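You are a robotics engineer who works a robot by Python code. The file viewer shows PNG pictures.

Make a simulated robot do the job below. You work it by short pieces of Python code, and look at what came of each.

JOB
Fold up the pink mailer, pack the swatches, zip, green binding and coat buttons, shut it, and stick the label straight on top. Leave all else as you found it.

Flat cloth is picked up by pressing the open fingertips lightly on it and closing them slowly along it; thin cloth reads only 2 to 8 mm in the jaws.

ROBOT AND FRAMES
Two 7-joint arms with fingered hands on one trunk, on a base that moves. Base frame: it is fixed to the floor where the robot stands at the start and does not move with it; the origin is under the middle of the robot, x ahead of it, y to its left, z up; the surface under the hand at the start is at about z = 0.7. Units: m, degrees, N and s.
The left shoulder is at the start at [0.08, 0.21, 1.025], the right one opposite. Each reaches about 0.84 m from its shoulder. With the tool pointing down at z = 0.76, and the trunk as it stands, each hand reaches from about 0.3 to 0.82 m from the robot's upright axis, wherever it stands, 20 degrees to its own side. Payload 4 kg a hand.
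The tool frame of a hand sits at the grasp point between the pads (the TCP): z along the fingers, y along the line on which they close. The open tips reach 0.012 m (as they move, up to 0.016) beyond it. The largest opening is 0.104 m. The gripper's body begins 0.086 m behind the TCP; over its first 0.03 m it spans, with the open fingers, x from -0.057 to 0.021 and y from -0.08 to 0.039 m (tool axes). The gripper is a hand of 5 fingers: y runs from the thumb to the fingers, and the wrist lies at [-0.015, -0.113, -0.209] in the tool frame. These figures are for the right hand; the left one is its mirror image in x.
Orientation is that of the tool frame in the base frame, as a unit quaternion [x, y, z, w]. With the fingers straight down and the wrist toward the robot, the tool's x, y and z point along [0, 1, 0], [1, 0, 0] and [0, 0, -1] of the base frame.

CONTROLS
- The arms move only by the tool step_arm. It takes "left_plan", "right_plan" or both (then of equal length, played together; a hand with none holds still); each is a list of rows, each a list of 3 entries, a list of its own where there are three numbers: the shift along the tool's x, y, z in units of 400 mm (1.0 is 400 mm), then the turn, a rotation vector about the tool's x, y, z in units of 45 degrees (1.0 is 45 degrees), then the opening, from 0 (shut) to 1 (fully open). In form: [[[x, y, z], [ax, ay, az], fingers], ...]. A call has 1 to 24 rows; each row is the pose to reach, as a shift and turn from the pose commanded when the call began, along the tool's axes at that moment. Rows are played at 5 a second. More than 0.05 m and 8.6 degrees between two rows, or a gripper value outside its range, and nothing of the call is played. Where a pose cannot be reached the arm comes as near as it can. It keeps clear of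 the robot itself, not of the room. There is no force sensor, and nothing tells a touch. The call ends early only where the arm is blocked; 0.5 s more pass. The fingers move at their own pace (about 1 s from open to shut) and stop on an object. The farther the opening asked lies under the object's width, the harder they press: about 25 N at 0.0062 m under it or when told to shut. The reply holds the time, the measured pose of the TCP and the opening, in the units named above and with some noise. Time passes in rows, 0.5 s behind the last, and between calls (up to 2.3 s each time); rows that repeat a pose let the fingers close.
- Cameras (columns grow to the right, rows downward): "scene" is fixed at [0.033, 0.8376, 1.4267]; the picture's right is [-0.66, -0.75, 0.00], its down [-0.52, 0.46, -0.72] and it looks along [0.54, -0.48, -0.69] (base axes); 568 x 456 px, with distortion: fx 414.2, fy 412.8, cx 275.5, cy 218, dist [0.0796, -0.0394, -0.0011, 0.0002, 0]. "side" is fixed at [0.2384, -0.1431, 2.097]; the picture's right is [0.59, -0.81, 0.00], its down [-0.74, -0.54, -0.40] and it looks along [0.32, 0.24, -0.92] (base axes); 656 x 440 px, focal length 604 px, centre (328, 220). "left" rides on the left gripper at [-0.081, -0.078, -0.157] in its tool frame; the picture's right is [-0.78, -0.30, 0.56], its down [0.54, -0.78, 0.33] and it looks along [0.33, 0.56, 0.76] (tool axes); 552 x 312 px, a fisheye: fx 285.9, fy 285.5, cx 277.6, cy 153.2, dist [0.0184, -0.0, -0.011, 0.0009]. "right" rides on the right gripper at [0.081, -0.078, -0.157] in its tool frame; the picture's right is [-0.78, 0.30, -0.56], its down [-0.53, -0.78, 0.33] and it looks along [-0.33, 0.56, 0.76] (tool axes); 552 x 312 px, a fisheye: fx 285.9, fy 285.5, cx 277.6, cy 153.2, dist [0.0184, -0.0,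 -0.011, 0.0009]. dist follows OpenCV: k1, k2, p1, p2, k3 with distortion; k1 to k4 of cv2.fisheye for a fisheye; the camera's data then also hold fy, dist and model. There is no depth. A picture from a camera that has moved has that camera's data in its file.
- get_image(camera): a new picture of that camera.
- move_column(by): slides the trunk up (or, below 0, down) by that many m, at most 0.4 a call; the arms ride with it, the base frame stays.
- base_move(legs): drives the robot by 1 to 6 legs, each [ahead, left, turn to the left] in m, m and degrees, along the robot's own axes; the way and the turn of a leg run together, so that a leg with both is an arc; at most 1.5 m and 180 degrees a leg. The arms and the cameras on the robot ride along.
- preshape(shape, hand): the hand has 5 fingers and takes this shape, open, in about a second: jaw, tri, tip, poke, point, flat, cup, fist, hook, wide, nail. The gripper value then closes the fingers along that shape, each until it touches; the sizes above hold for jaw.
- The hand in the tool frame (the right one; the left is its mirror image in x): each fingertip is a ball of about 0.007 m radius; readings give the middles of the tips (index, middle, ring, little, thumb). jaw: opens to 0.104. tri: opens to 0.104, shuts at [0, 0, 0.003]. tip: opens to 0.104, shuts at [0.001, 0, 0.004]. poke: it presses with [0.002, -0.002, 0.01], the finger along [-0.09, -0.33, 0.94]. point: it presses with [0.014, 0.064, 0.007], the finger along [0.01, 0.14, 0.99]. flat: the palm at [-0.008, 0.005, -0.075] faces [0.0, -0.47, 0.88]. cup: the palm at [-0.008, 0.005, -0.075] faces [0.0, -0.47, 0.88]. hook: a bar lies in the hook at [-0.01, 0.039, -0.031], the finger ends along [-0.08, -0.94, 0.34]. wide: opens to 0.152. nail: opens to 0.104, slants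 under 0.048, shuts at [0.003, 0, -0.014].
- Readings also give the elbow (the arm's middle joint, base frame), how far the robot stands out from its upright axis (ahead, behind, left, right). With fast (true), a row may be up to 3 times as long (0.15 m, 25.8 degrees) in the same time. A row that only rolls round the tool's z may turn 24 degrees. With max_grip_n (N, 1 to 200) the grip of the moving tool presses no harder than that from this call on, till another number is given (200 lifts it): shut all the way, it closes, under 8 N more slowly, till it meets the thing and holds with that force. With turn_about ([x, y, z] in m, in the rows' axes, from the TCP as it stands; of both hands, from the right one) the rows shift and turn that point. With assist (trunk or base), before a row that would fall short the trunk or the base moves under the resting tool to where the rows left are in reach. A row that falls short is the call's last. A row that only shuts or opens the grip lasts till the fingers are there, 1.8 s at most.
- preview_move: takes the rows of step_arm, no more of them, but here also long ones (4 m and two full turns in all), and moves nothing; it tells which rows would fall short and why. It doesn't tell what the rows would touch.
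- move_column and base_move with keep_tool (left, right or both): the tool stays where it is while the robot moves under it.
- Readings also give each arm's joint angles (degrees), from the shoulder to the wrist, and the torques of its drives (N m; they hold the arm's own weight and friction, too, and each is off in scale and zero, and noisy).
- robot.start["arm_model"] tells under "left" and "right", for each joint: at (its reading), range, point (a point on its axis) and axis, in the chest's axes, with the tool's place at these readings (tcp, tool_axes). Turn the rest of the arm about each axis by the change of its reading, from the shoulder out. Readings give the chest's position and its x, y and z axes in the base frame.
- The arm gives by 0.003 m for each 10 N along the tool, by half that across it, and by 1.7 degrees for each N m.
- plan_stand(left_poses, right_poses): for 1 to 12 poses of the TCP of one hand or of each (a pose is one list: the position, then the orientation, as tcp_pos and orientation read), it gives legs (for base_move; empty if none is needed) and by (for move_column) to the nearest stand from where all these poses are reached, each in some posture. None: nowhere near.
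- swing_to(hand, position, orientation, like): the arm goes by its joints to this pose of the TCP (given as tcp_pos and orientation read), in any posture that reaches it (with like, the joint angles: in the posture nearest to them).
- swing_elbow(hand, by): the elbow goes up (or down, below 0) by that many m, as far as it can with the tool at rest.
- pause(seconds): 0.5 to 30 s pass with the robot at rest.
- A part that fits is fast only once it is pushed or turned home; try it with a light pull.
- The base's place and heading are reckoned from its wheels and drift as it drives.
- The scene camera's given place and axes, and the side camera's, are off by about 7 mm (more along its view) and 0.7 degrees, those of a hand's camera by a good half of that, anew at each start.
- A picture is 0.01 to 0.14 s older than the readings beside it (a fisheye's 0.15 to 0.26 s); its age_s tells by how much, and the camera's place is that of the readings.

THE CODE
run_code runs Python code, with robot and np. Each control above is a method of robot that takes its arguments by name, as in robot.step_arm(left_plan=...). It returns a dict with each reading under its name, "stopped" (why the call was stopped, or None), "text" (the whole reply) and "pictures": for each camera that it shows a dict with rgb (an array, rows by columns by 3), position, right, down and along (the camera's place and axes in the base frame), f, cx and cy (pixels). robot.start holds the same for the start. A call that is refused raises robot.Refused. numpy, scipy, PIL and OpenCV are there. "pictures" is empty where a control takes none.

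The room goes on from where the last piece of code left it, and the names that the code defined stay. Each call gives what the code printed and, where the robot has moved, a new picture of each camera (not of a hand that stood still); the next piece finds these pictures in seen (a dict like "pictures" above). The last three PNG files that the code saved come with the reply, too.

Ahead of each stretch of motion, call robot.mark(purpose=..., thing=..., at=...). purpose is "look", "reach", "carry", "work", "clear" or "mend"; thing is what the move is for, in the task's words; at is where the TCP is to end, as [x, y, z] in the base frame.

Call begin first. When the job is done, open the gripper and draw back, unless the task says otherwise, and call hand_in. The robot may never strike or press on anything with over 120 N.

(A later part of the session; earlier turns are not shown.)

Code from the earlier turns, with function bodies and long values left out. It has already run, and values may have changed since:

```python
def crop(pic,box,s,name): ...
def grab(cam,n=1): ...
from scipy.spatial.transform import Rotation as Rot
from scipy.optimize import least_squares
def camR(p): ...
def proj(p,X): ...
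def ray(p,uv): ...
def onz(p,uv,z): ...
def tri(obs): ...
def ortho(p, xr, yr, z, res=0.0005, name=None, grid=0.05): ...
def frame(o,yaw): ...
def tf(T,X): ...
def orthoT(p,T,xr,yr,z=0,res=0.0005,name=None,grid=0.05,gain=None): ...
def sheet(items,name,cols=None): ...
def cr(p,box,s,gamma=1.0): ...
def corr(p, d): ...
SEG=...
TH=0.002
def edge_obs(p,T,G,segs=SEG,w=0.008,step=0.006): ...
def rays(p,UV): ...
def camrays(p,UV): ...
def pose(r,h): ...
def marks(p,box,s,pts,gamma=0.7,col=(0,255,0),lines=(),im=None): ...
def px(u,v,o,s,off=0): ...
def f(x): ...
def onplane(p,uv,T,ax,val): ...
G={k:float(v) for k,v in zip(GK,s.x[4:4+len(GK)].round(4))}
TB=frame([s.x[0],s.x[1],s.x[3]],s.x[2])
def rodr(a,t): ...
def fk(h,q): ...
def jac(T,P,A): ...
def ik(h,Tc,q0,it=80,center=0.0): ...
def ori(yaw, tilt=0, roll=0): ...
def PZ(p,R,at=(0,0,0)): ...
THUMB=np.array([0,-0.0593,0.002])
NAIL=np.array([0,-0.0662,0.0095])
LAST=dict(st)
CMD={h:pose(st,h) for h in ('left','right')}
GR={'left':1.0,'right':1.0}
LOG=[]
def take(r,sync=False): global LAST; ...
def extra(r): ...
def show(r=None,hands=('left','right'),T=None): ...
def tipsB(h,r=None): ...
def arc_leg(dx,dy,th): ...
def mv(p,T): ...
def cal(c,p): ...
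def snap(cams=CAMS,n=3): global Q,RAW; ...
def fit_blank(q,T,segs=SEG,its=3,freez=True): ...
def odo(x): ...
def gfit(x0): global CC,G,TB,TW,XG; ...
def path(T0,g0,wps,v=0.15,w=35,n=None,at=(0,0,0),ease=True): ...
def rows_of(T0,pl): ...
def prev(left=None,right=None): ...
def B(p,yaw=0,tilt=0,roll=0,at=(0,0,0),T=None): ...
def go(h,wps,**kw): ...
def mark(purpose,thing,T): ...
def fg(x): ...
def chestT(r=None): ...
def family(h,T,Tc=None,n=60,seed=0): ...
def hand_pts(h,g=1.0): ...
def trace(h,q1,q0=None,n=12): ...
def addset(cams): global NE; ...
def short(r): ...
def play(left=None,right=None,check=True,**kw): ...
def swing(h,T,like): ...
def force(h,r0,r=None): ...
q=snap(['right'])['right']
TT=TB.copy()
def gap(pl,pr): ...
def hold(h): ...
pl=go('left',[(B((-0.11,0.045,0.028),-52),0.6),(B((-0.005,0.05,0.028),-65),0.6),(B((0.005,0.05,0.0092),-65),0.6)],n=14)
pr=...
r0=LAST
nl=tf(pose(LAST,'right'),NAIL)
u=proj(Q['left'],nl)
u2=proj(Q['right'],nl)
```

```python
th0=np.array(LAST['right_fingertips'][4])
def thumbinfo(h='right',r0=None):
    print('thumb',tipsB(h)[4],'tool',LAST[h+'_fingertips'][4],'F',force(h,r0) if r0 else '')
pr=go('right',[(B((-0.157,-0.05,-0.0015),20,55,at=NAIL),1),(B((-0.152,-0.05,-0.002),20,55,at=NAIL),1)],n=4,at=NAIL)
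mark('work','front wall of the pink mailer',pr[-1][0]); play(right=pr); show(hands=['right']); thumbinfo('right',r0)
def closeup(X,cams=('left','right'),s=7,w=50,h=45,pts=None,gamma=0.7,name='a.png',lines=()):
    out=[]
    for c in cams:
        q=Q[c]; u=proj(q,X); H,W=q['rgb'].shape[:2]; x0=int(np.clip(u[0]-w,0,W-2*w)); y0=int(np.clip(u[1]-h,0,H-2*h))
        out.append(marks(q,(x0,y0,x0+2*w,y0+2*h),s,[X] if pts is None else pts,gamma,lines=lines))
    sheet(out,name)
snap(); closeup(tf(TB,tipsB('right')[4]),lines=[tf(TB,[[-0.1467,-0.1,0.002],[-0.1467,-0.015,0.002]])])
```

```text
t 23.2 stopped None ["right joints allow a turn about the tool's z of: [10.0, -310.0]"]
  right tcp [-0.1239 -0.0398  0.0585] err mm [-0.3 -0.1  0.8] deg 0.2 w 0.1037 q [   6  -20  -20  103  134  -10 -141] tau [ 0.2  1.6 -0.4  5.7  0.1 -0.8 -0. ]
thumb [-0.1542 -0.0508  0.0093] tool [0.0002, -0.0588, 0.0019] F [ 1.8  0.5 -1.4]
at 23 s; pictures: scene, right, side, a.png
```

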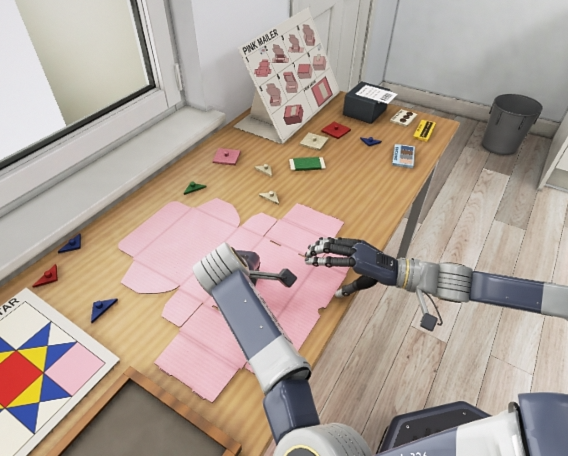

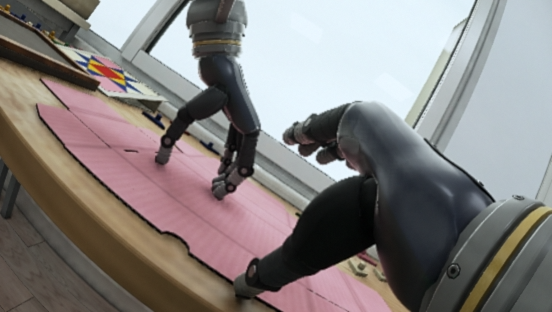

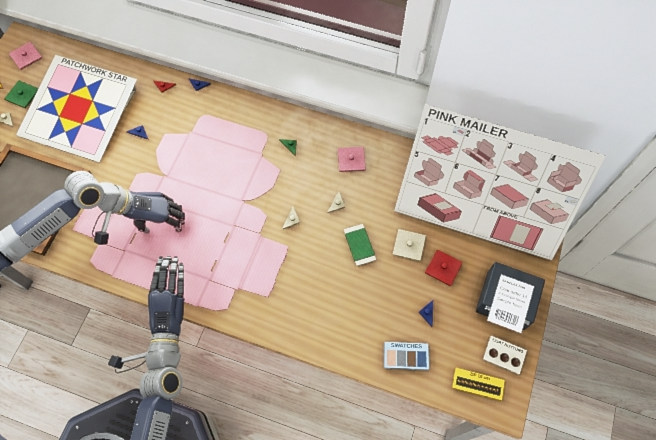

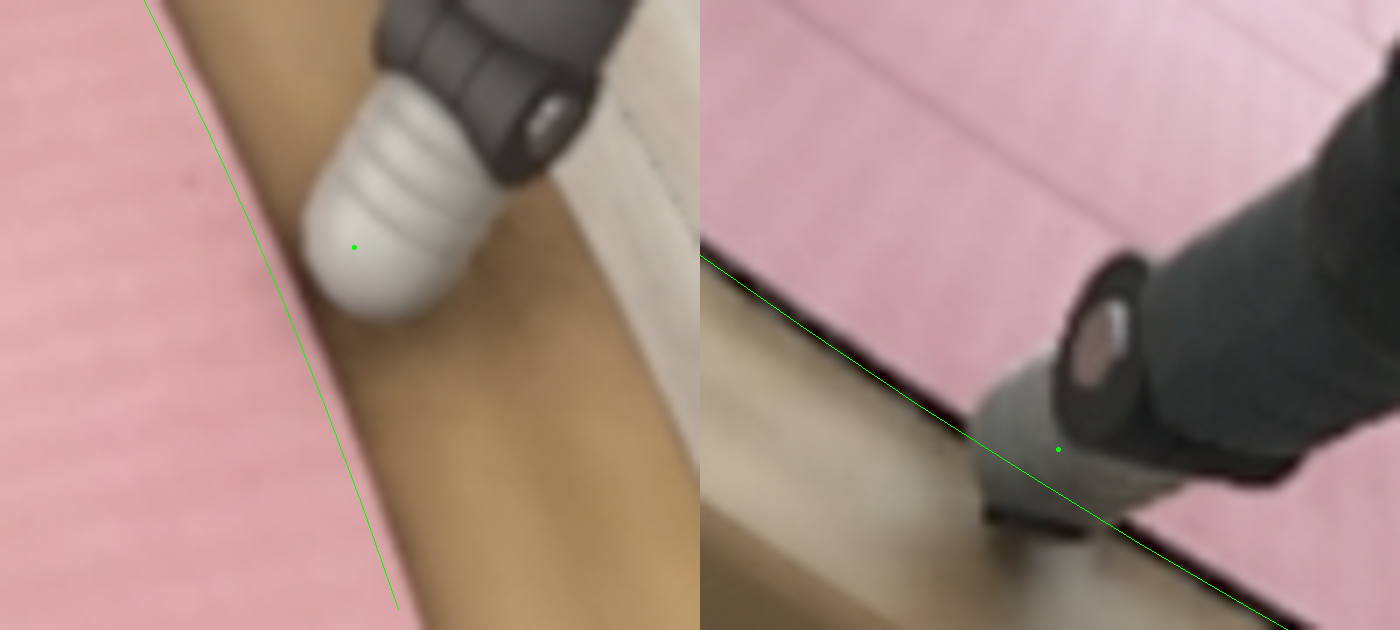

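```python
pr=go('right',[(B((-0.150,-0.05,-0.003),20,55,at=NAIL),1),(B((-0.143,-0.05,-0.003),20,55,at=NAIL),1)],n=4,at=NAIL)
mark('work','front wall of the pink mailer',pr[-1][0]); play(right=pr); show(); thumbinfo('right',r0)
snap(); closeup(tf(TB,tipsB('right')[4]),lines=[tf(TB,[[-0.1467,-0.1,0.002],[-0.1467,-0.015,0.002]])])
```

```text
t 24.5 stopped None ["right joints allow a turn about the tool's z of: [10.0, -310.0]"]
  left tcp [0.0056 0.0488 0.013 ] err mm [ 0.6 -1.2  3.8] deg 0.3 w 0.0624 q [ 20  57 -62  57  72 -62 -43] tau [-0.8 11.8  2.6  3.2 -0.   0.5 -0. ]
  right tcp [-0.1162 -0.0383  0.0591] err mm [-1.6  1.3  2.4] deg 0.4 w 0.0973 q [   4  -18  -19  102  133   -9 -139] tau [-0.4  1.8  0.5  4.6 -0.2 -0.3 -0.1]
thumb [-0.1483 -0.0497  0.0096] tool [0.0004, -0.06, 0.0009] F [ 5.4  1.3 -4.2]
at 26 s; pictures: scene, right, side, a.png
```

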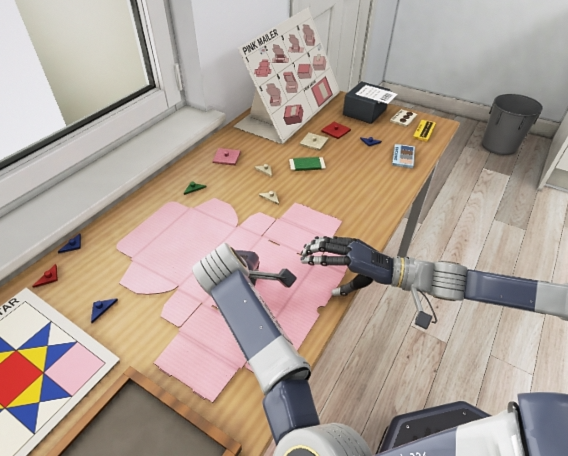

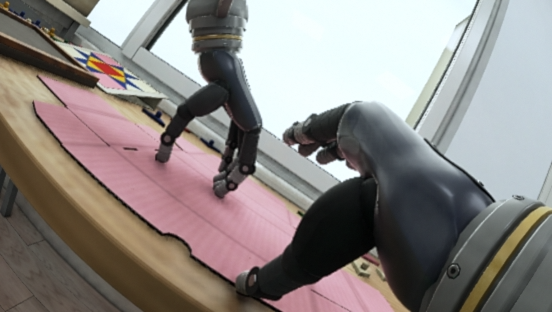

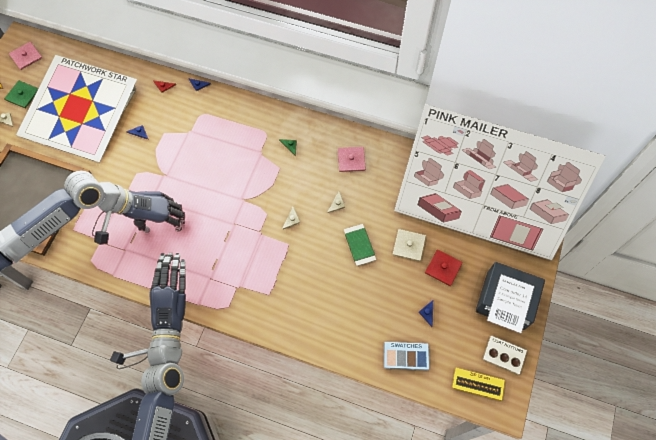

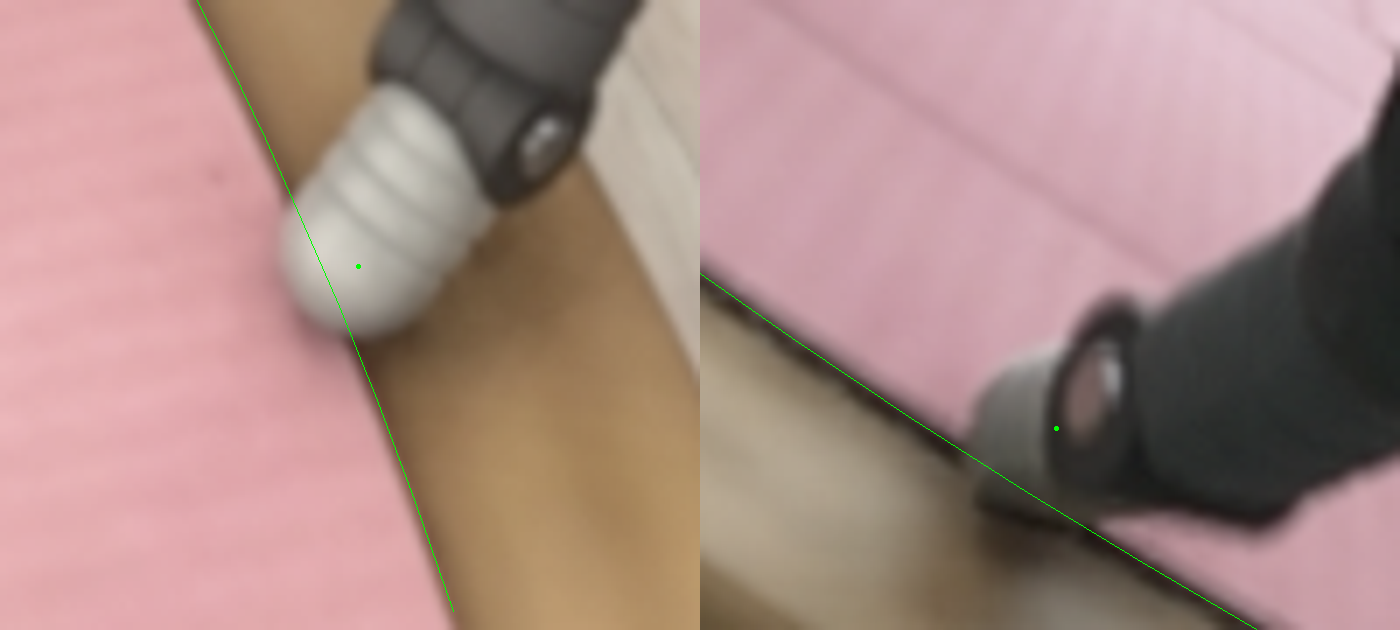

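```python
def relpose(T): 
    D=np.linalg.inv(TT)@T; return 'X %.4f Y %.4f yaw %.2f'%(D[0,3],D[1,3],np.degrees(np.arctan2(D[1,0],D[0,0])))
for c in ('side','scene'):
    T,ob,s=fit_blank(Q[c],TB,freez=False); print(c,relpose(T),np.std(s.fun).round(2))
Ts,_,_=fit_blank(Q['side'],TB,freez=False); TB=Ts
print('nail cmd in box frame',tf(np.linalg.inv(TB)@CMD['right'],NAIL))
A_=0.0742; H_=0.0725
def fwpt(al,rho,off,y): 
    a=np.radians(al); return (-A_-rho*np.cos(a)-off*np.sin(a), y, 0.001+rho*np.sin(a)-off*np.cos(a))
y0=tf(np.linalg.inv(TB)@CMD['right'],NAIL)[1]; dyaw=-np.degrees(np.arctan2(*(np.linalg.inv(TT)@TB)[[1,0],0]))
pr=go('right',[(B(fwpt(a,0.0705,0.002,y0),20+dyaw,55,at=NAIL),1) for a in (3,8,14)],n=6,at=NAIL)
mark('work','front wall of the pink mailer',pr[-1][0]); play(right=pr); show(hands=['right']); thumbinfo('right',r0)
snap(); closeup(tf(TB,tipsB('right')[4]),lines=[tf(TB,[[-0.1467,-0.1,0.002],[-0.1467,-0.015,0.002]])])
```

```text
side X 0.0004 Y 0.0001 yaw 0.23 0.91
scene X -0.0006 Y 0.0001 yaw 0.05 1.02
nail cmd in box frame [-0.1436 -0.0495 -0.003 ]
t 27.7 stopped None ["right joints allow a turn about the tool's z of: [0.0, 0.0]"]
  right tcp [-0.1147 -0.0399  0.0758] err mm [-0.  -0.5 -0. ] deg 0.2 w 0.1041 q [  -2  -17  -15  105  131   -5 -135] tau [ 0.2  2.4 -0.3  6.6  0.  -1.  -0. ]
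thumb [-0.1448 -0.0514  0.0262] tool [-0.0005, -0.0591, 0.0022] F [1.9 0.1 0.2]
at 28 s; pictures: scene, right, side, a.png
```

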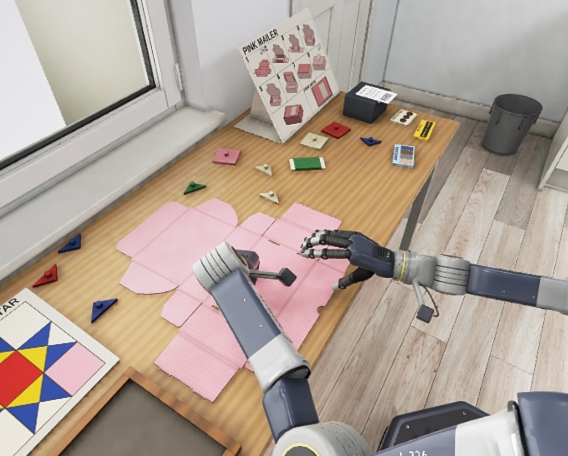

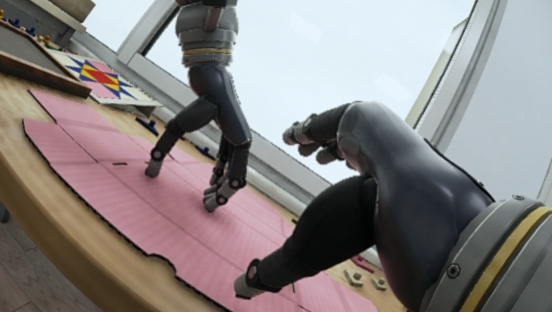

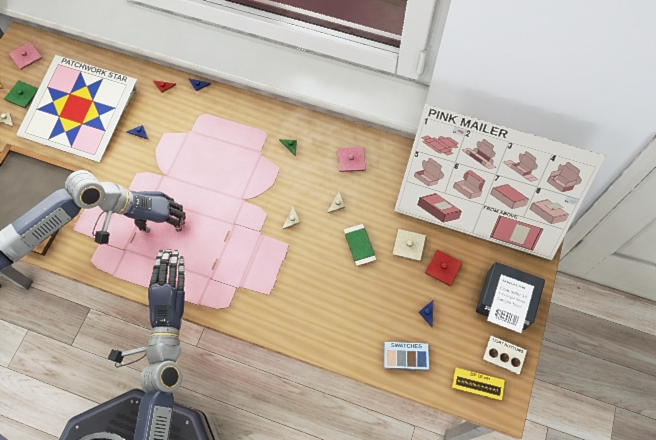

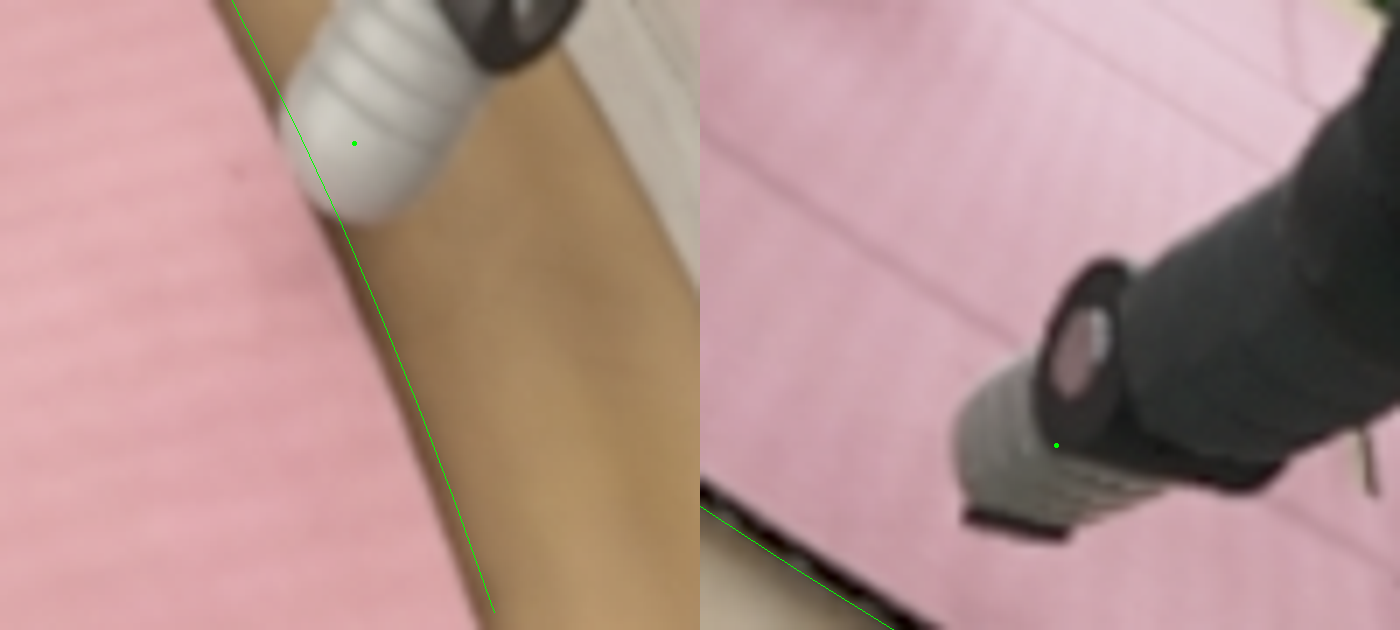

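```python
for c in ('side','scene'):
    T,ob,s=fit_blank(Q[c],TB,its=6,freez=False); print(c,relpose(T),np.std(s.fun).round(2))
pl=go('left',[(B((0.007,0.058,0.022),-63,2,T=TT),0.6),(B((0.01,0.062,0.038),-60,5,T=TT),0.6)],n=9)
pr=go('right',[(B((-0.20,-0.05,0.027),30,57,at=THUMB,T=TT),1),(B((-0.265,-0.05,0.0),42,60,at=THUMB,T=TT),1),(B((-0.278,-0.05,-0.025),45,60,at=THUMB,T=TT),1)],n=9,at=THUMB)
mark('mend','pink mailer: take it by the finger pad instead',pl[-1][0]); play(pl,pr); show()
r=take(robot.preshape(shape='point',hand='left')); show(hands=['left']); print(np.array(r['left_fingertips'])); print(tipsB('left'))
snap(); orthoT(Q['side'],TB,(-0.2,0.38),(-0.3,0.3),0.002,0.0006,'a.png')
```

```text
side X 0.0021 Y 0.0002 yaw 0.68 1.02
scene X 0.0022 Y 0.0000 yaw 0.72 0.72
t 29.9 stopped None ["left joints allow a turn about the tool's z of: [60.0, -160.0]", "right joints allow a turn about the tool's z of: [70.0, -190.0]"]
  left tcp [0.0096 0.0625 0.0394] err mm [-0.2  0.7  1.4] deg 0.4 w 0.0609 q [ 25  55 -60  63  70 -61 -39] tau [-0.1 13.6  4.6  5.2  0.4  0.9  0.1]
  right tcp [-0.2586 -0.0291  0.0293] err mm [0.2 0.2 1.9] deg 0.3 w 0.1041 q [ -14  -35    5  100  130  -47 -133] tau [-0.3 -1.   0.1  6.1  0.6 -0.8  0.1]
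t 31.5 stopped None []
  left tcp [0.0097 0.0627 0.0395] err mm [-0.2  0.9  1.5] deg 0.4 w 0.0 q [ 25  55 -60  63  70 -61 -39] tau [-0.3 13.7  4.5  5.   0.4  0.8  0. ]
[[-0.0139  0.0641 -0.0008]
 [ 0.0107 -0.0075 -0.052 ]
 [ 0.0247 -0.0109 -0.0577]
 [ 0.0361 -0.0097 -0.0623]
 [-0.0188  0.0322 -0.0271]]
[[0.0293 0.0004 0.0459]
 [0.0127 0.0784 0.0907]
 [0.0228 0.0887 0.0961]
 [0.0331 0.0937 0.1009]
 [0.0079 0.0276 0.0692]]
at 31 s; pictures: scene, right, left, side, a.png
```

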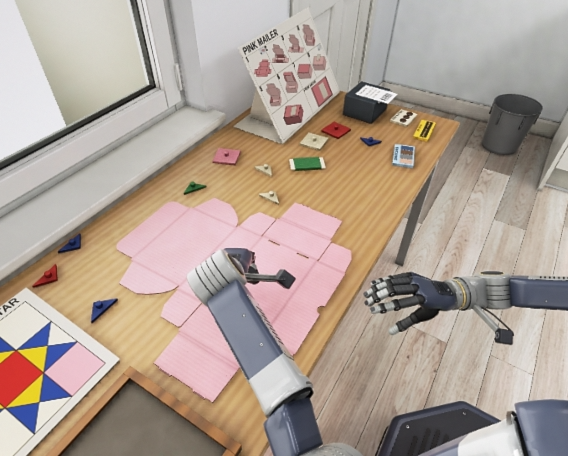

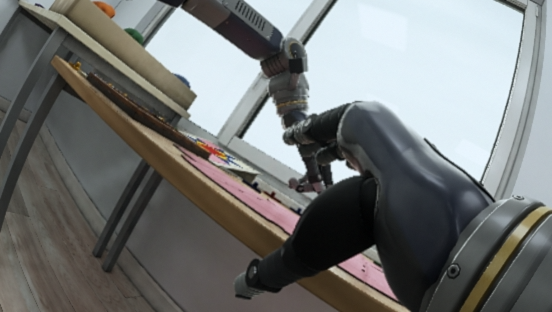

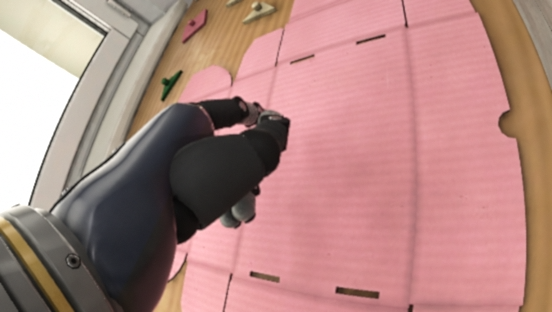

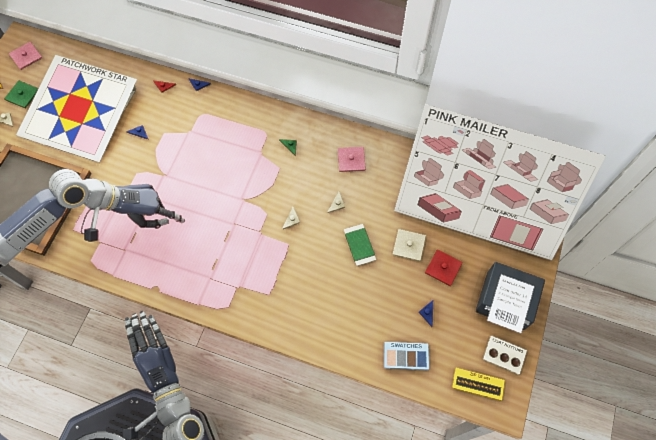

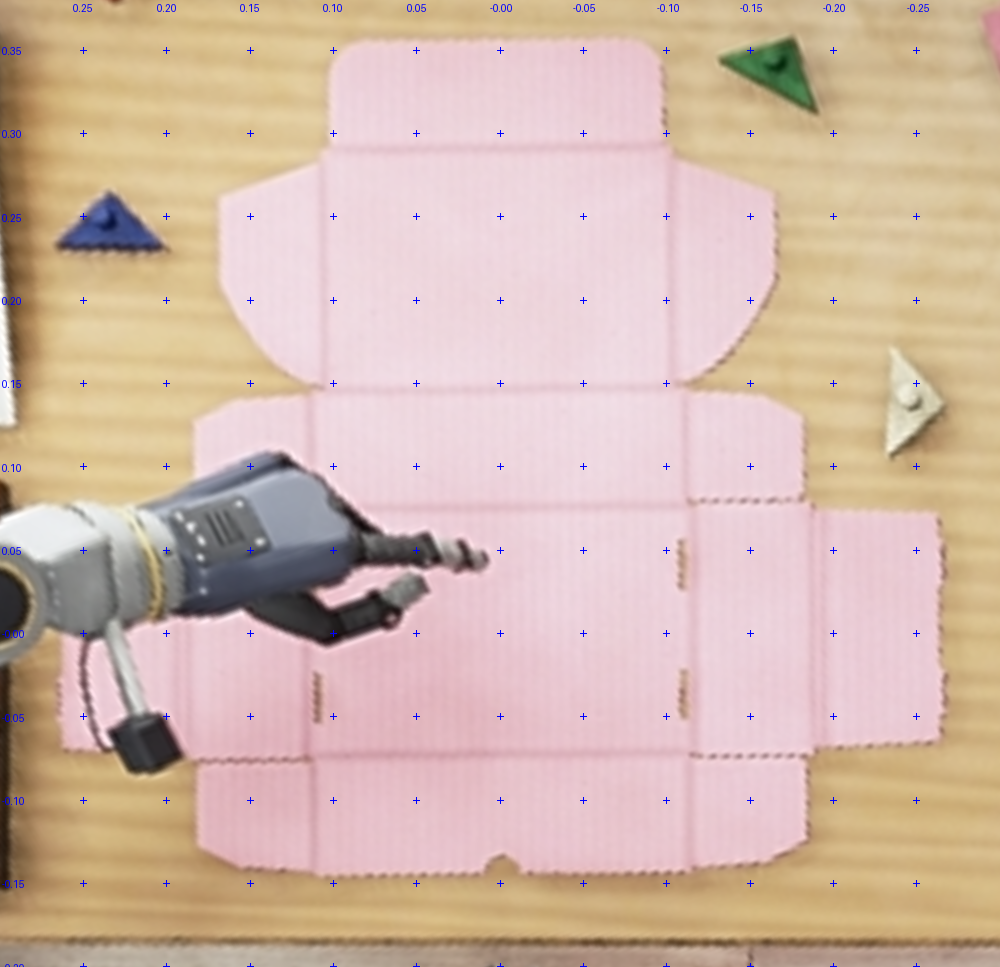

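```python
IDXL=np.array([-0.0139,0.0641,-0.0008]); rfree=LAST
pl=go('left',[(B((0.032,0.0,0.014),-60,8,at=IDXL,T=TT),GR['left']),(B((0.031,0.0,0.0062),-60,8,at=IDXL,T=TT),GR['left'])],n=5,at=IDXL)
pl+=path(pl[-1][0],GR['left'],[(B((0.0,0.0,0.0062),-60,8,at=IDXL,T=TT),GR['left'])],n=4,at=IDXL)
print(GR, LAST['left_grip_width'])
mark('work','pink mailer: slide it to the table edge',pl[-1][0]); play(pl); show(hands=['left']); print(np.array(LAST['left_fingertips'])[0],tipsB('left')[0],force('left',rfree))
snap(['side','scene']); orthoT(Q['side'],TT,(-0.25,0.38),(-0.3,0.3),0.002,0.001,'a.png')
```

```text
{'left': 0.6, 'right': 1.0} 0.0
t 33.8 stopped None ["left joints allow a turn about the tool's z of: [70.0, -180.0]"]
  left tcp [-0.0185  0.0614 -0.0019] err mm [ 1.2 -0.4  1.6] deg 0.5 w 0.0 q [ 30  46 -63  69  68 -56 -42] tau [-0.1 10.6  2.9  5.1  0.2  0.1  0. ]
[-0.0139  0.0641 -0.0008] [ 0.001  -0.0004  0.0082] [-1.9 -0.4 -3.9]
at 34 s; pictures: scene, left, side, a.png
```

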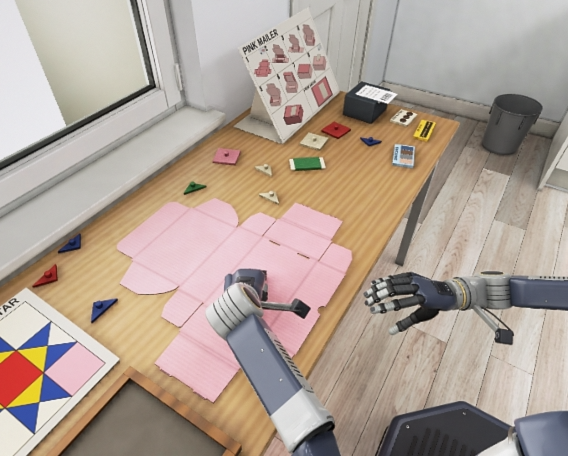

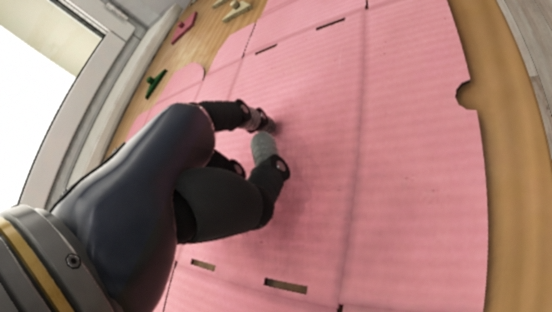

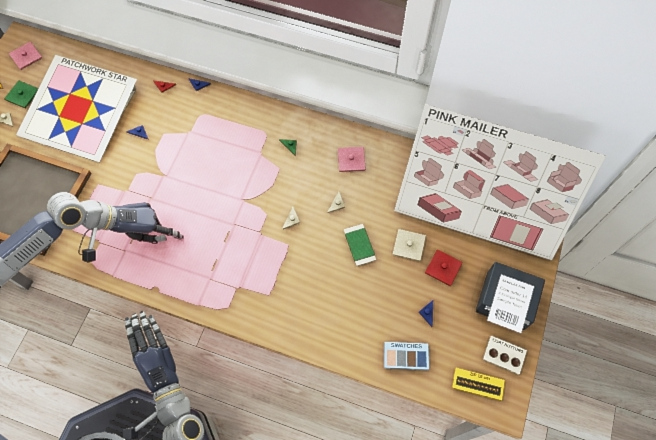

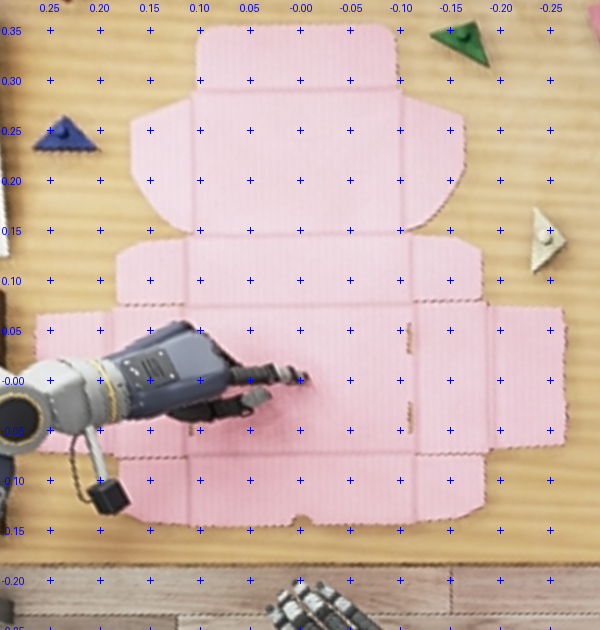

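```python
print(np.array(LAST['left_fingertips'])[4],tipsB('left')[4]); r1=LAST
pl=go('left',[(B((0.0,0.0,0.0040),-60,8,at=IDXL,T=TT),GR['left'])],n=2,at=IDXL)
pl+=path(pl[-1][0],GR['left'],[(B((-0.015,0.0,0.0040),-60,8,at=IDXL,T=TT),GR['left'])],n=3,at=IDXL)
play(pl); show(hands=['left']); print(np.array(LAST['left_fingertips'])[0],tipsB('left')[0],force('left',r1))
snap(['side','scene']); orthoT(Q['side'],TT,(-0.25,0.38),(-0.3,0.3),0.002,0.001,'a.png')
```

```text
[-0.0181  0.0294 -0.0271] [-0.0217  0.0306  0.0292]
t 35.2 stopped None ["left joints allow a turn about the tool's z of: [90.0, -200.0]"]
  left tcp [-0.0341  0.0603 -0.001 ] err mm [ 0.7 -1.6  4.7] deg 0.7 w 0.0 q [ 33  44 -64  73  66 -57 -41] tau [-0.6  8.9  1.9  4.5  0.1 -0.4 -0.1]
[-0.013   0.0639  0.0006] [-0.0138 -0.001   0.008 ] [-1.  -0.6 -3.3]
at 35 s; pictures: scene, left, side, a.png
```

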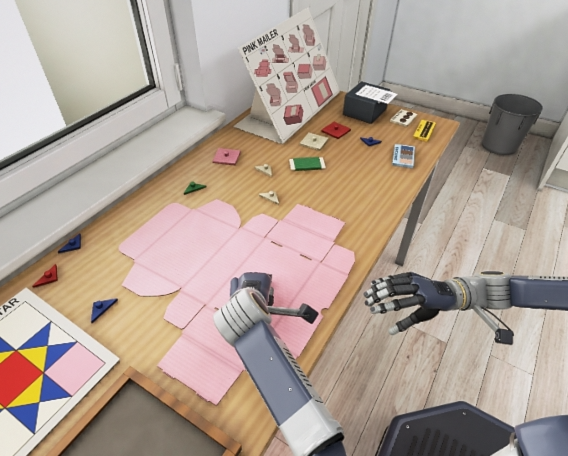

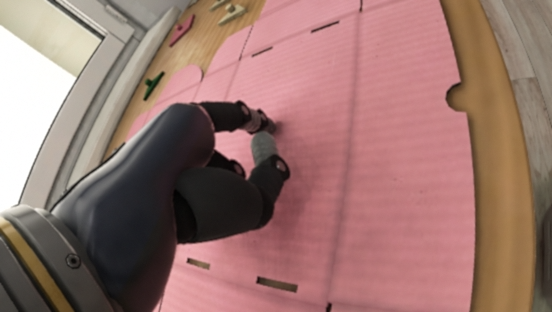

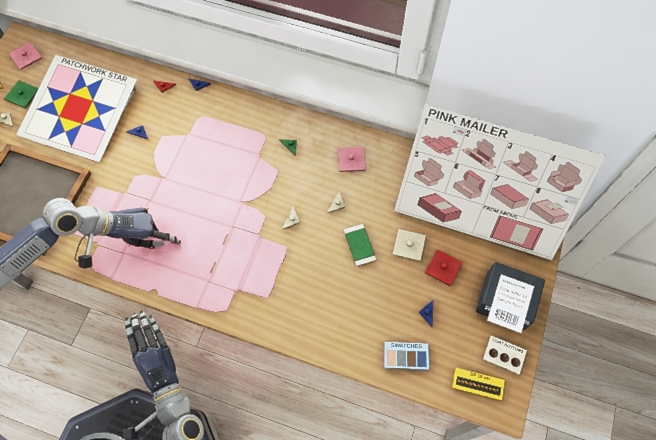

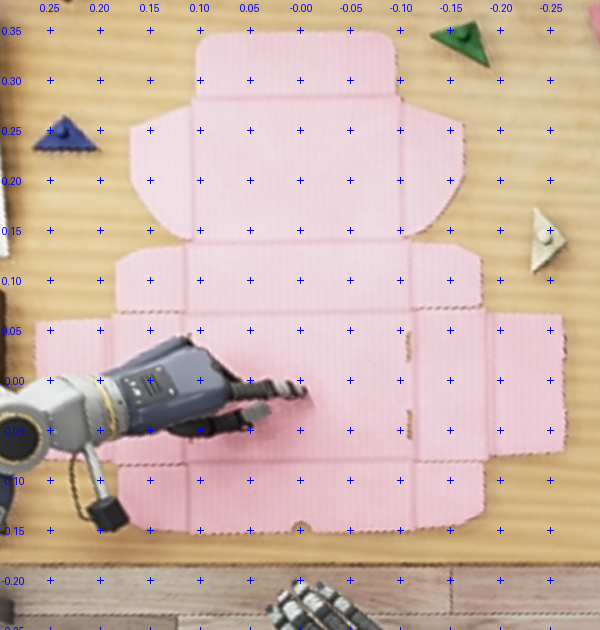

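```python
def refit(guess,segs=SEG,cams=('side','scene'),verbose=True,ws=(0.016,0.008,0.005)):
    T=guess
    for w in ws:
        obs=[(Q[c],edge_obs(Q[c],T,G,segs,w=w)) for c in cams]; pts=[];meta=[]
        for q,ob in obs:
            for o in ob: pts.append(onz(q,o[1],T[2,3]+TH)); meta.append(o[0])
        pts=np.array(pts); ax=np.array([m[1] for m in meta]); sn=np.array([m[3] for m in meta]); gv=np.array([G[m[2]] for m in meta])
        def f(x): return (sn*tf(np.linalg.inv(frame([x[0],x[1],T[2,3]],x[2])),pts)[np.arange(len(pts)),ax]-gv)*1e3
        s=least_squares(f,[T[0,3],T[1,3],np.degrees(np.arctan2(T[1,0],T[0,0]))],loss='cauchy',f_scale=1.0,x_scale=[.001,.001,.1]); T=frame([s.x[0],s.x[1],T[2,3]],s.x[2])
    if verbose: print(cams,relpose(T),'n',len(pts),'med',np.median(np.abs(s.fun)).round(2))
    return T
TB=refit(TT@frame([-0.006,0,0],0.7))
pl=go('left',[(B((-0.018,0.0,0.0035),-60,8,at=IDXL,T=TT),GR['left']),(B((-0.08,0.0,0.0035),-72,8,at=IDXL,T=TT),GR['left'])],n=8,at=IDXL)
mark('work','pink mailer: slide it to the table edge',pl[-1][0]); play(pl); show(hands=['left'],T=TT); print(np.array(LAST['left_fingertips'])[0])
snap(['side','scene']); orthoT(Q['side'],TT,(-0.3,0.38),(-0.3,0.3),0.002,0.001,'a.png')
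TB=refit(TT@frame([-0.069,0,0],0.7)); print(tipsB('left')[0])
```

```text
('side', 'scene') X -0.0062 Y 0.0006 yaw 0.74 n 675 med 0.15
t 37.2 stopped None ["left joints allow a turn about the tool's z of: [130.0, -150.0]"]
  left tcp [-0.086   0.065  -0.0038] err mm [0.3 0.5 2.4] deg 0.9 w 0.0 q [ 40  41 -68  79  72 -64 -52] tau [-0.9  8.8  1.7  4.  -0.  -0.6 -0.1]
[-0.0141  0.0626  0.0004]
('side', 'scene') X -0.0819 Y 0.0007 yaw 0.79 n 138 med 0.61
[0.0019 0.0011 0.0055]
at 37 s; pictures: scene, left, side, a.png
```

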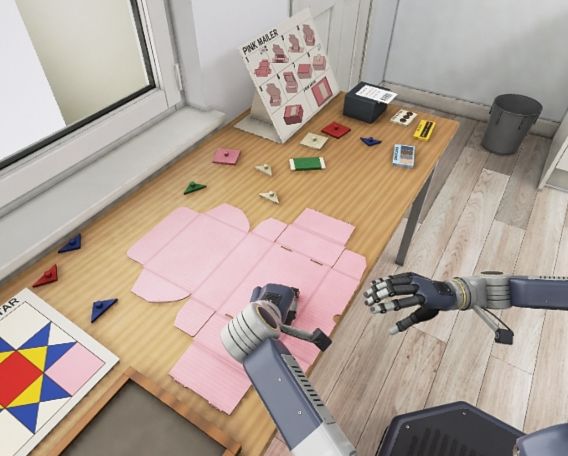

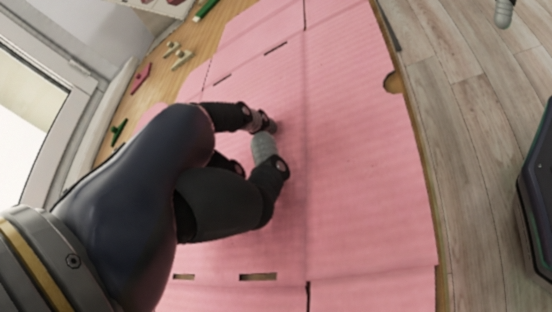

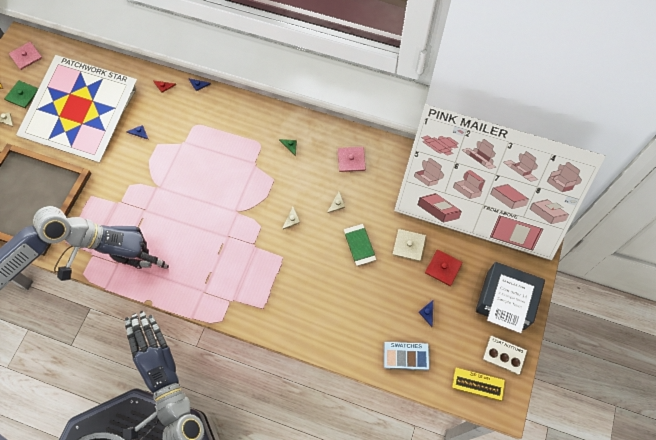

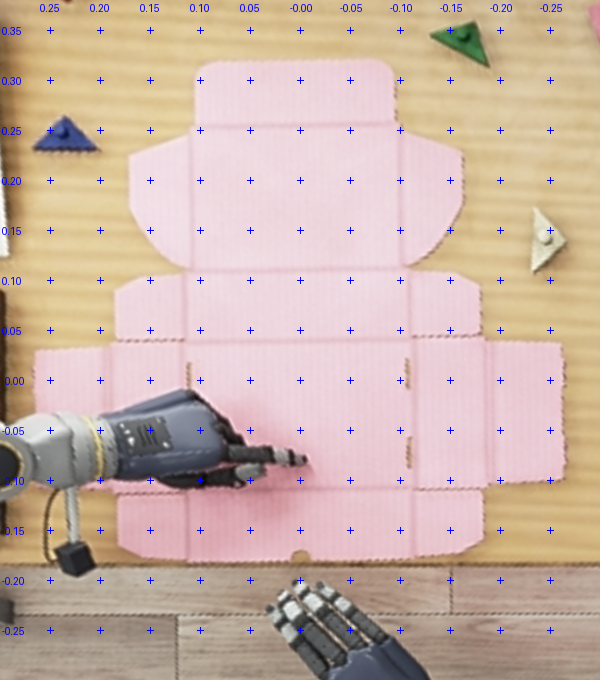

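```python
TB=refit(TT@frame([-0.035,0.001,0],0.7)); print(tipsB('left'))
snap(); closeup(tf(TB,tipsB('left')[0]),cams=('left','right'),w=40,h=35,s=8)
```

```text
('side', 'scene') X -0.0344 Y 0.0014 yaw 0.79 n 679 med 0.16
[[-0.0455  0.0011  0.0055]
 [-0.0459  0.0831  0.0517]
 [-0.0336  0.0899  0.0554]
 [-0.0212  0.0951  0.0614]
 [-0.0605  0.0352  0.0275]]
at 37 s; pictures: a.png
```

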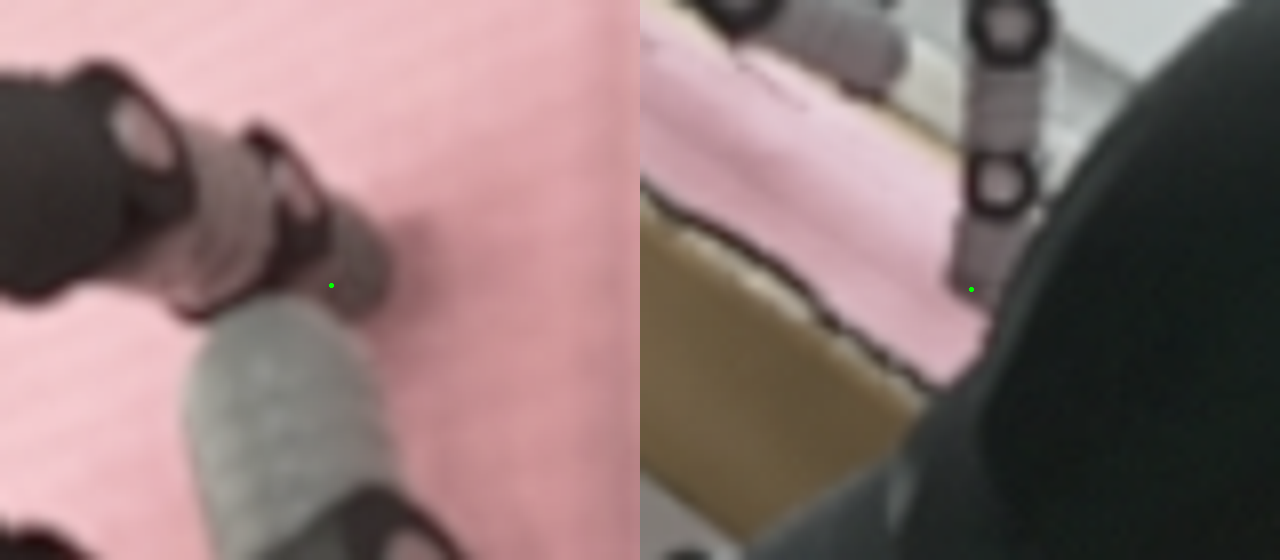

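```python
for r in LOG:
    o=[]
    for h in ('left','right'):
        T=chestT(r)@fk(h,r[h+'_joint angles'])[0]; M=pose(r,h)
        o.append(str(((M[:3,3]-T[:3,3])*1e3).round(1))+str(np.degrees(Rot.from_matrix(M[:3,:3]@T[:3,:3].T).as_rotvec()).round(1)))
    print(r['t'],*o,r['chest position'],r['chest axes'][2],r['left_tcp_pos'][2],r['right_tcp_pos'][2])
```

```text
2.7 [ 1.3  2.8 -0.6][-0.2  0.  -0. ] [ 1.4  3.9 -0.7][-0.2  0.  -0. ] [-0.0915, 0.313, 1.0247] [0.001, 0.0028, 1.0] 0.9149 0.8934
3.9 [ 1.9  1.5 -2.1][-0.1 -0.   0. ] [ 0.9  1.6 -0.2][-0.1  0.1 -0. ] [-0.0921, 0.3144, 1.0744] [0.0014, 0.0025, 1.0] 0.9628 0.9434
7.7 [ 0.2  2.1 -1.3][ 0.   0.2 -0.2] [ 0.5  2.9 -0.6][-0.1 -0.   0.1] [-0.0904, 0.3123, 1.0749] [0.0018, 0.0014, 1.0] 0.8331 0.8112
13.0 [-0.2  2.  -1.5][-0.1  0.3 -0.1] [ 0.1  1.1 -1.6][-0.1 -0.  -0.1] [-0.0904, 0.3121, 1.0746] [0.0016, 0.0008, 1.0] 0.8332 0.7271
14.7 [ 0.5  1.4 -0.8][-0.1 -0.2 -0. ] [-0.2  0.5 -0.5][-0.1 -0.1 -0.2] [-0.0901, 0.3118, 1.0751] [0.0018, 0.0005, 1.0] 0.7325 0.7282
16.0 [ 1.2  2.  -1.2][-0.1 -0.   0.1] [-0.3  0.4 -0.4][-0.2 -0.  -0.1] [-0.0909, 0.3117, 1.0747] [0.0011, 0.0003, 1.0] 0.714 0.7284
18.7 [ 0.5  1.6 -1.3][-0.1  0.2  0. ] [ 1.   0.8 -0.8][-0.1  0.1 -0.1] [-0.0929, 0.3111, 1.0741] [0.0008, 0.0002, 1.0] 0.7143 0.7283
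21.9 [ 2.8  1.4 -1.3][-0.2 -0.  -0.1] [ 2.5  0.  -0.5][-0.2  0.1 -0.1] [-0.0928, 0.3114, 1.0744] [0.0009, 0.0005, 1.0] 0.7137 0.7649
23.2 [ 2.5  1.9 -1.9][-0.2 -0.   0. ] [ 2.7  1.2 -0.6][-0.1 -0.  -0. ] [-0.093, 0.3113, 1.0743] [0.0007, 0.0004, 1.0] 0.7138 0.7592
24.5 [ 1.9  1.6 -3.3][-0.1  0.1 -0.1] [ 1.6  1.8 -1.4][-0.   0.   0.1] [-0.0932, 0.3112, 1.0756] [0.0002, 0.0003, 1.0] 0.7137 0.7598
27.7 [ 3.   2.1 -1.2][-0.2  0.1 -0. ] [2.3 1.9 0.5][-0.  0.  0.] [-0.0925, 0.311, 1.0748] [0.0014, 0.0005, 1.0] 0.7155 0.7765
29.9 [ 1.4  2.6 -0.3][-0.  -0.1 -0. ] [2.  2.  0.4][-0.1 -0.  -0.1] [-0.0922, 0.3111, 1.0747] [0.0017, 0.0006, 1.0] 0.7401 0.73
31.5 [ 1.5  3.3 -0.6][-0. -0.  0.] [ 2.6  1.6 -1.3][-0.1  0.2  0.1] [-0.0923, 0.3111, 1.0747] [0.0017, 0.0007, 1.0] 0.7402 0.7279
33.8 [ 2.6  3.7 -0.8][-0.2  0.1  0.1] [ 2.2  1.3 -1.9][-0.2  0.3  0.1] [-0.0925, 0.311, 1.0747] [0.0015, 0.0006, 1.0] 0.6988 0.7279
35.2 [ 1.5  0.8 -0.4][-0.1  0.2 -0.1] [ 2.2  1.3 -1.9][-0.2  0.3  0.1] [-0.0928, 0.311, 1.0747] [0.0012, 0.0006, 1.0] 0.6997 0.728
37.2 [ 1.8  2.3 -0.8][-0.2  0.2  0. ] [ 1.9  1.2 -0.1][-0.2  0.2  0.1] [-0.0924, 0.3111, 1.0742] [0.0011, 0.0005, 1.0] 0.6969 0.7279
at 37 s; pictures: none, as the robot has not moved
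```

```python
g=GR['left']
pl=go('left',[(B((-0.07,0.0,0.02),-72,8,at=IDXL,T=TT),g),(B((0.04,0.0,0.02),-72,10,at=IDXL,T=TT),g),(B((0.048,0.0,0.004),-72,12,at=IDXL,T=TT),g)],n=9,at=IDXL)
pl+=[pl[-1]]+path(pl[-1][0],g,[(B((-0.035,0.0,0.004),-80,12,at=IDXL,T=TT),g)],n=10,at=IDXL)
mark('work','pink mailer: slide it to the table edge',pl[-1][0]); play(pl); show(hands=['left'],T=TT); print(np.array(LAST['left_fingertips'])[0])
snap(); orthoT(Q['side'],TT,(-0.3,0.38),(-0.3,0.3),0.002,0.001,'a.png')
```

```text
t 41.7 stopped None ["left joints allow a turn about the tool's z of: [50.0, -210.0]"]
  left tcp [-0.0309  0.0641 -0.0059] err mm [1.3 0.1 4.2] deg 0.8 w 0.0 q [ 26  48 -57  56  86 -68 -73] tau [-0.5 10.3  1.7  4.3 -0.  -0.6 -0.1]
[-0.0141  0.0626  0.0004]
at 42 s; pictures: scene, left, side, a.png
```

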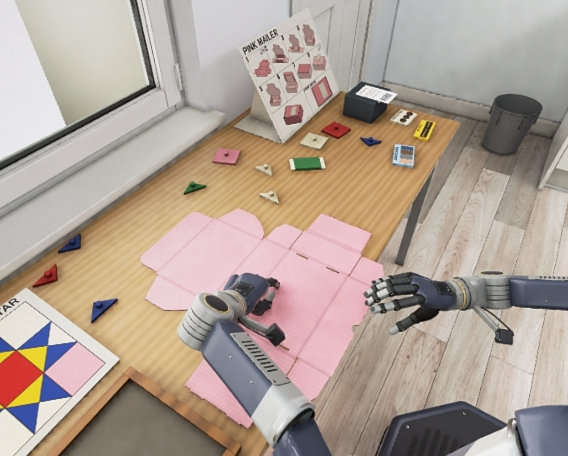

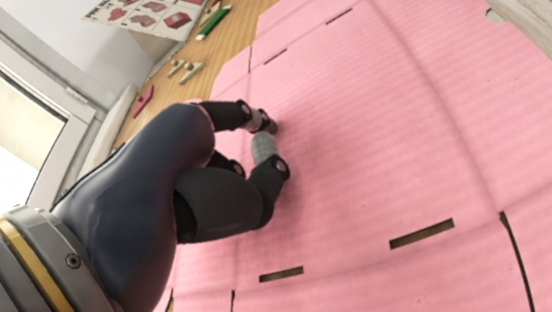

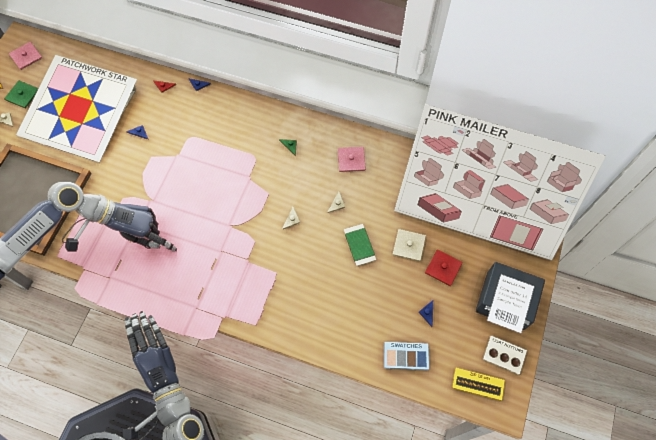

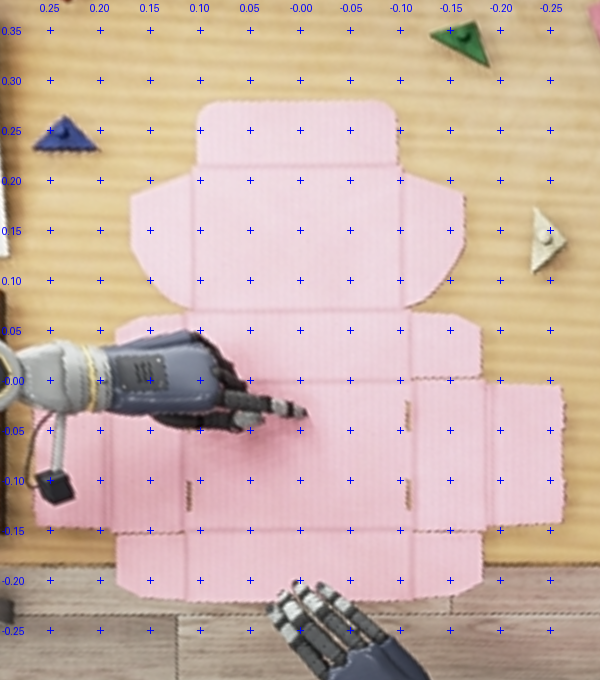

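```python
TB=refit(TT@frame([-0.075,0.001,0],0.7)); print(tipsB('left')[0])
def fwB(al,rho=0.057,off=0.009,y=-0.04,yaw=42,tilt=58): return B(fwpt(al,rho,off,y),yaw,tilt,at=THUMB)
pr=go('right',[(fwB(-14,0.062),1)],n=5,at=THUMB)
pr+=path(pr[-1][0],1,[(fwB(a,0.057,0.009,-0.04,42,58-a*0.09),1) for a in (0,20,40,60,80,95,110)],n=17,at=THUMB)
print(gap(hold('left'),pr)); rr0=LAST
mark('work','front wall of the pink mailer',pr[-1][0]); play(right=pr); show(); thumbinfo()
```

```text
('side', 'scene') X -0.0753 Y 0.0018 yaw 0.33 n 573 med 0.15
[ 0.0414 -0.0006  0.0075]
(np.float64(0.073), 21, 10, 0)
t 46.6 stopped None ["right joints allow a turn about the tool's z of: [10.0, -300.0]"]
  left tcp [ 0.0472  0.0618 -0.0047] err mm [ 3.8 -0.2  5.4] deg 1.3 w 0.0961 q [ 26  48 -56  56  86 -68 -72] tau [-1.1  8.7  0.1  3.8 -0.5 -1.6 -0.2]
  right tcp [-0.0376 -0.0138  0.1021] err mm [-2.7  0.7 -1. ] deg 0.3 w 0.1041 q [-34  -6  25 107  67 -36 -62] tau [ 0.6  6.   1.4  6.6  0.6  1.5 -0.3]
thumb [-0.0666 -0.0388  0.0566] tool [0.0006, -0.0594, 0.002] F
at 47 s; pictures: scene, right, left, side
```

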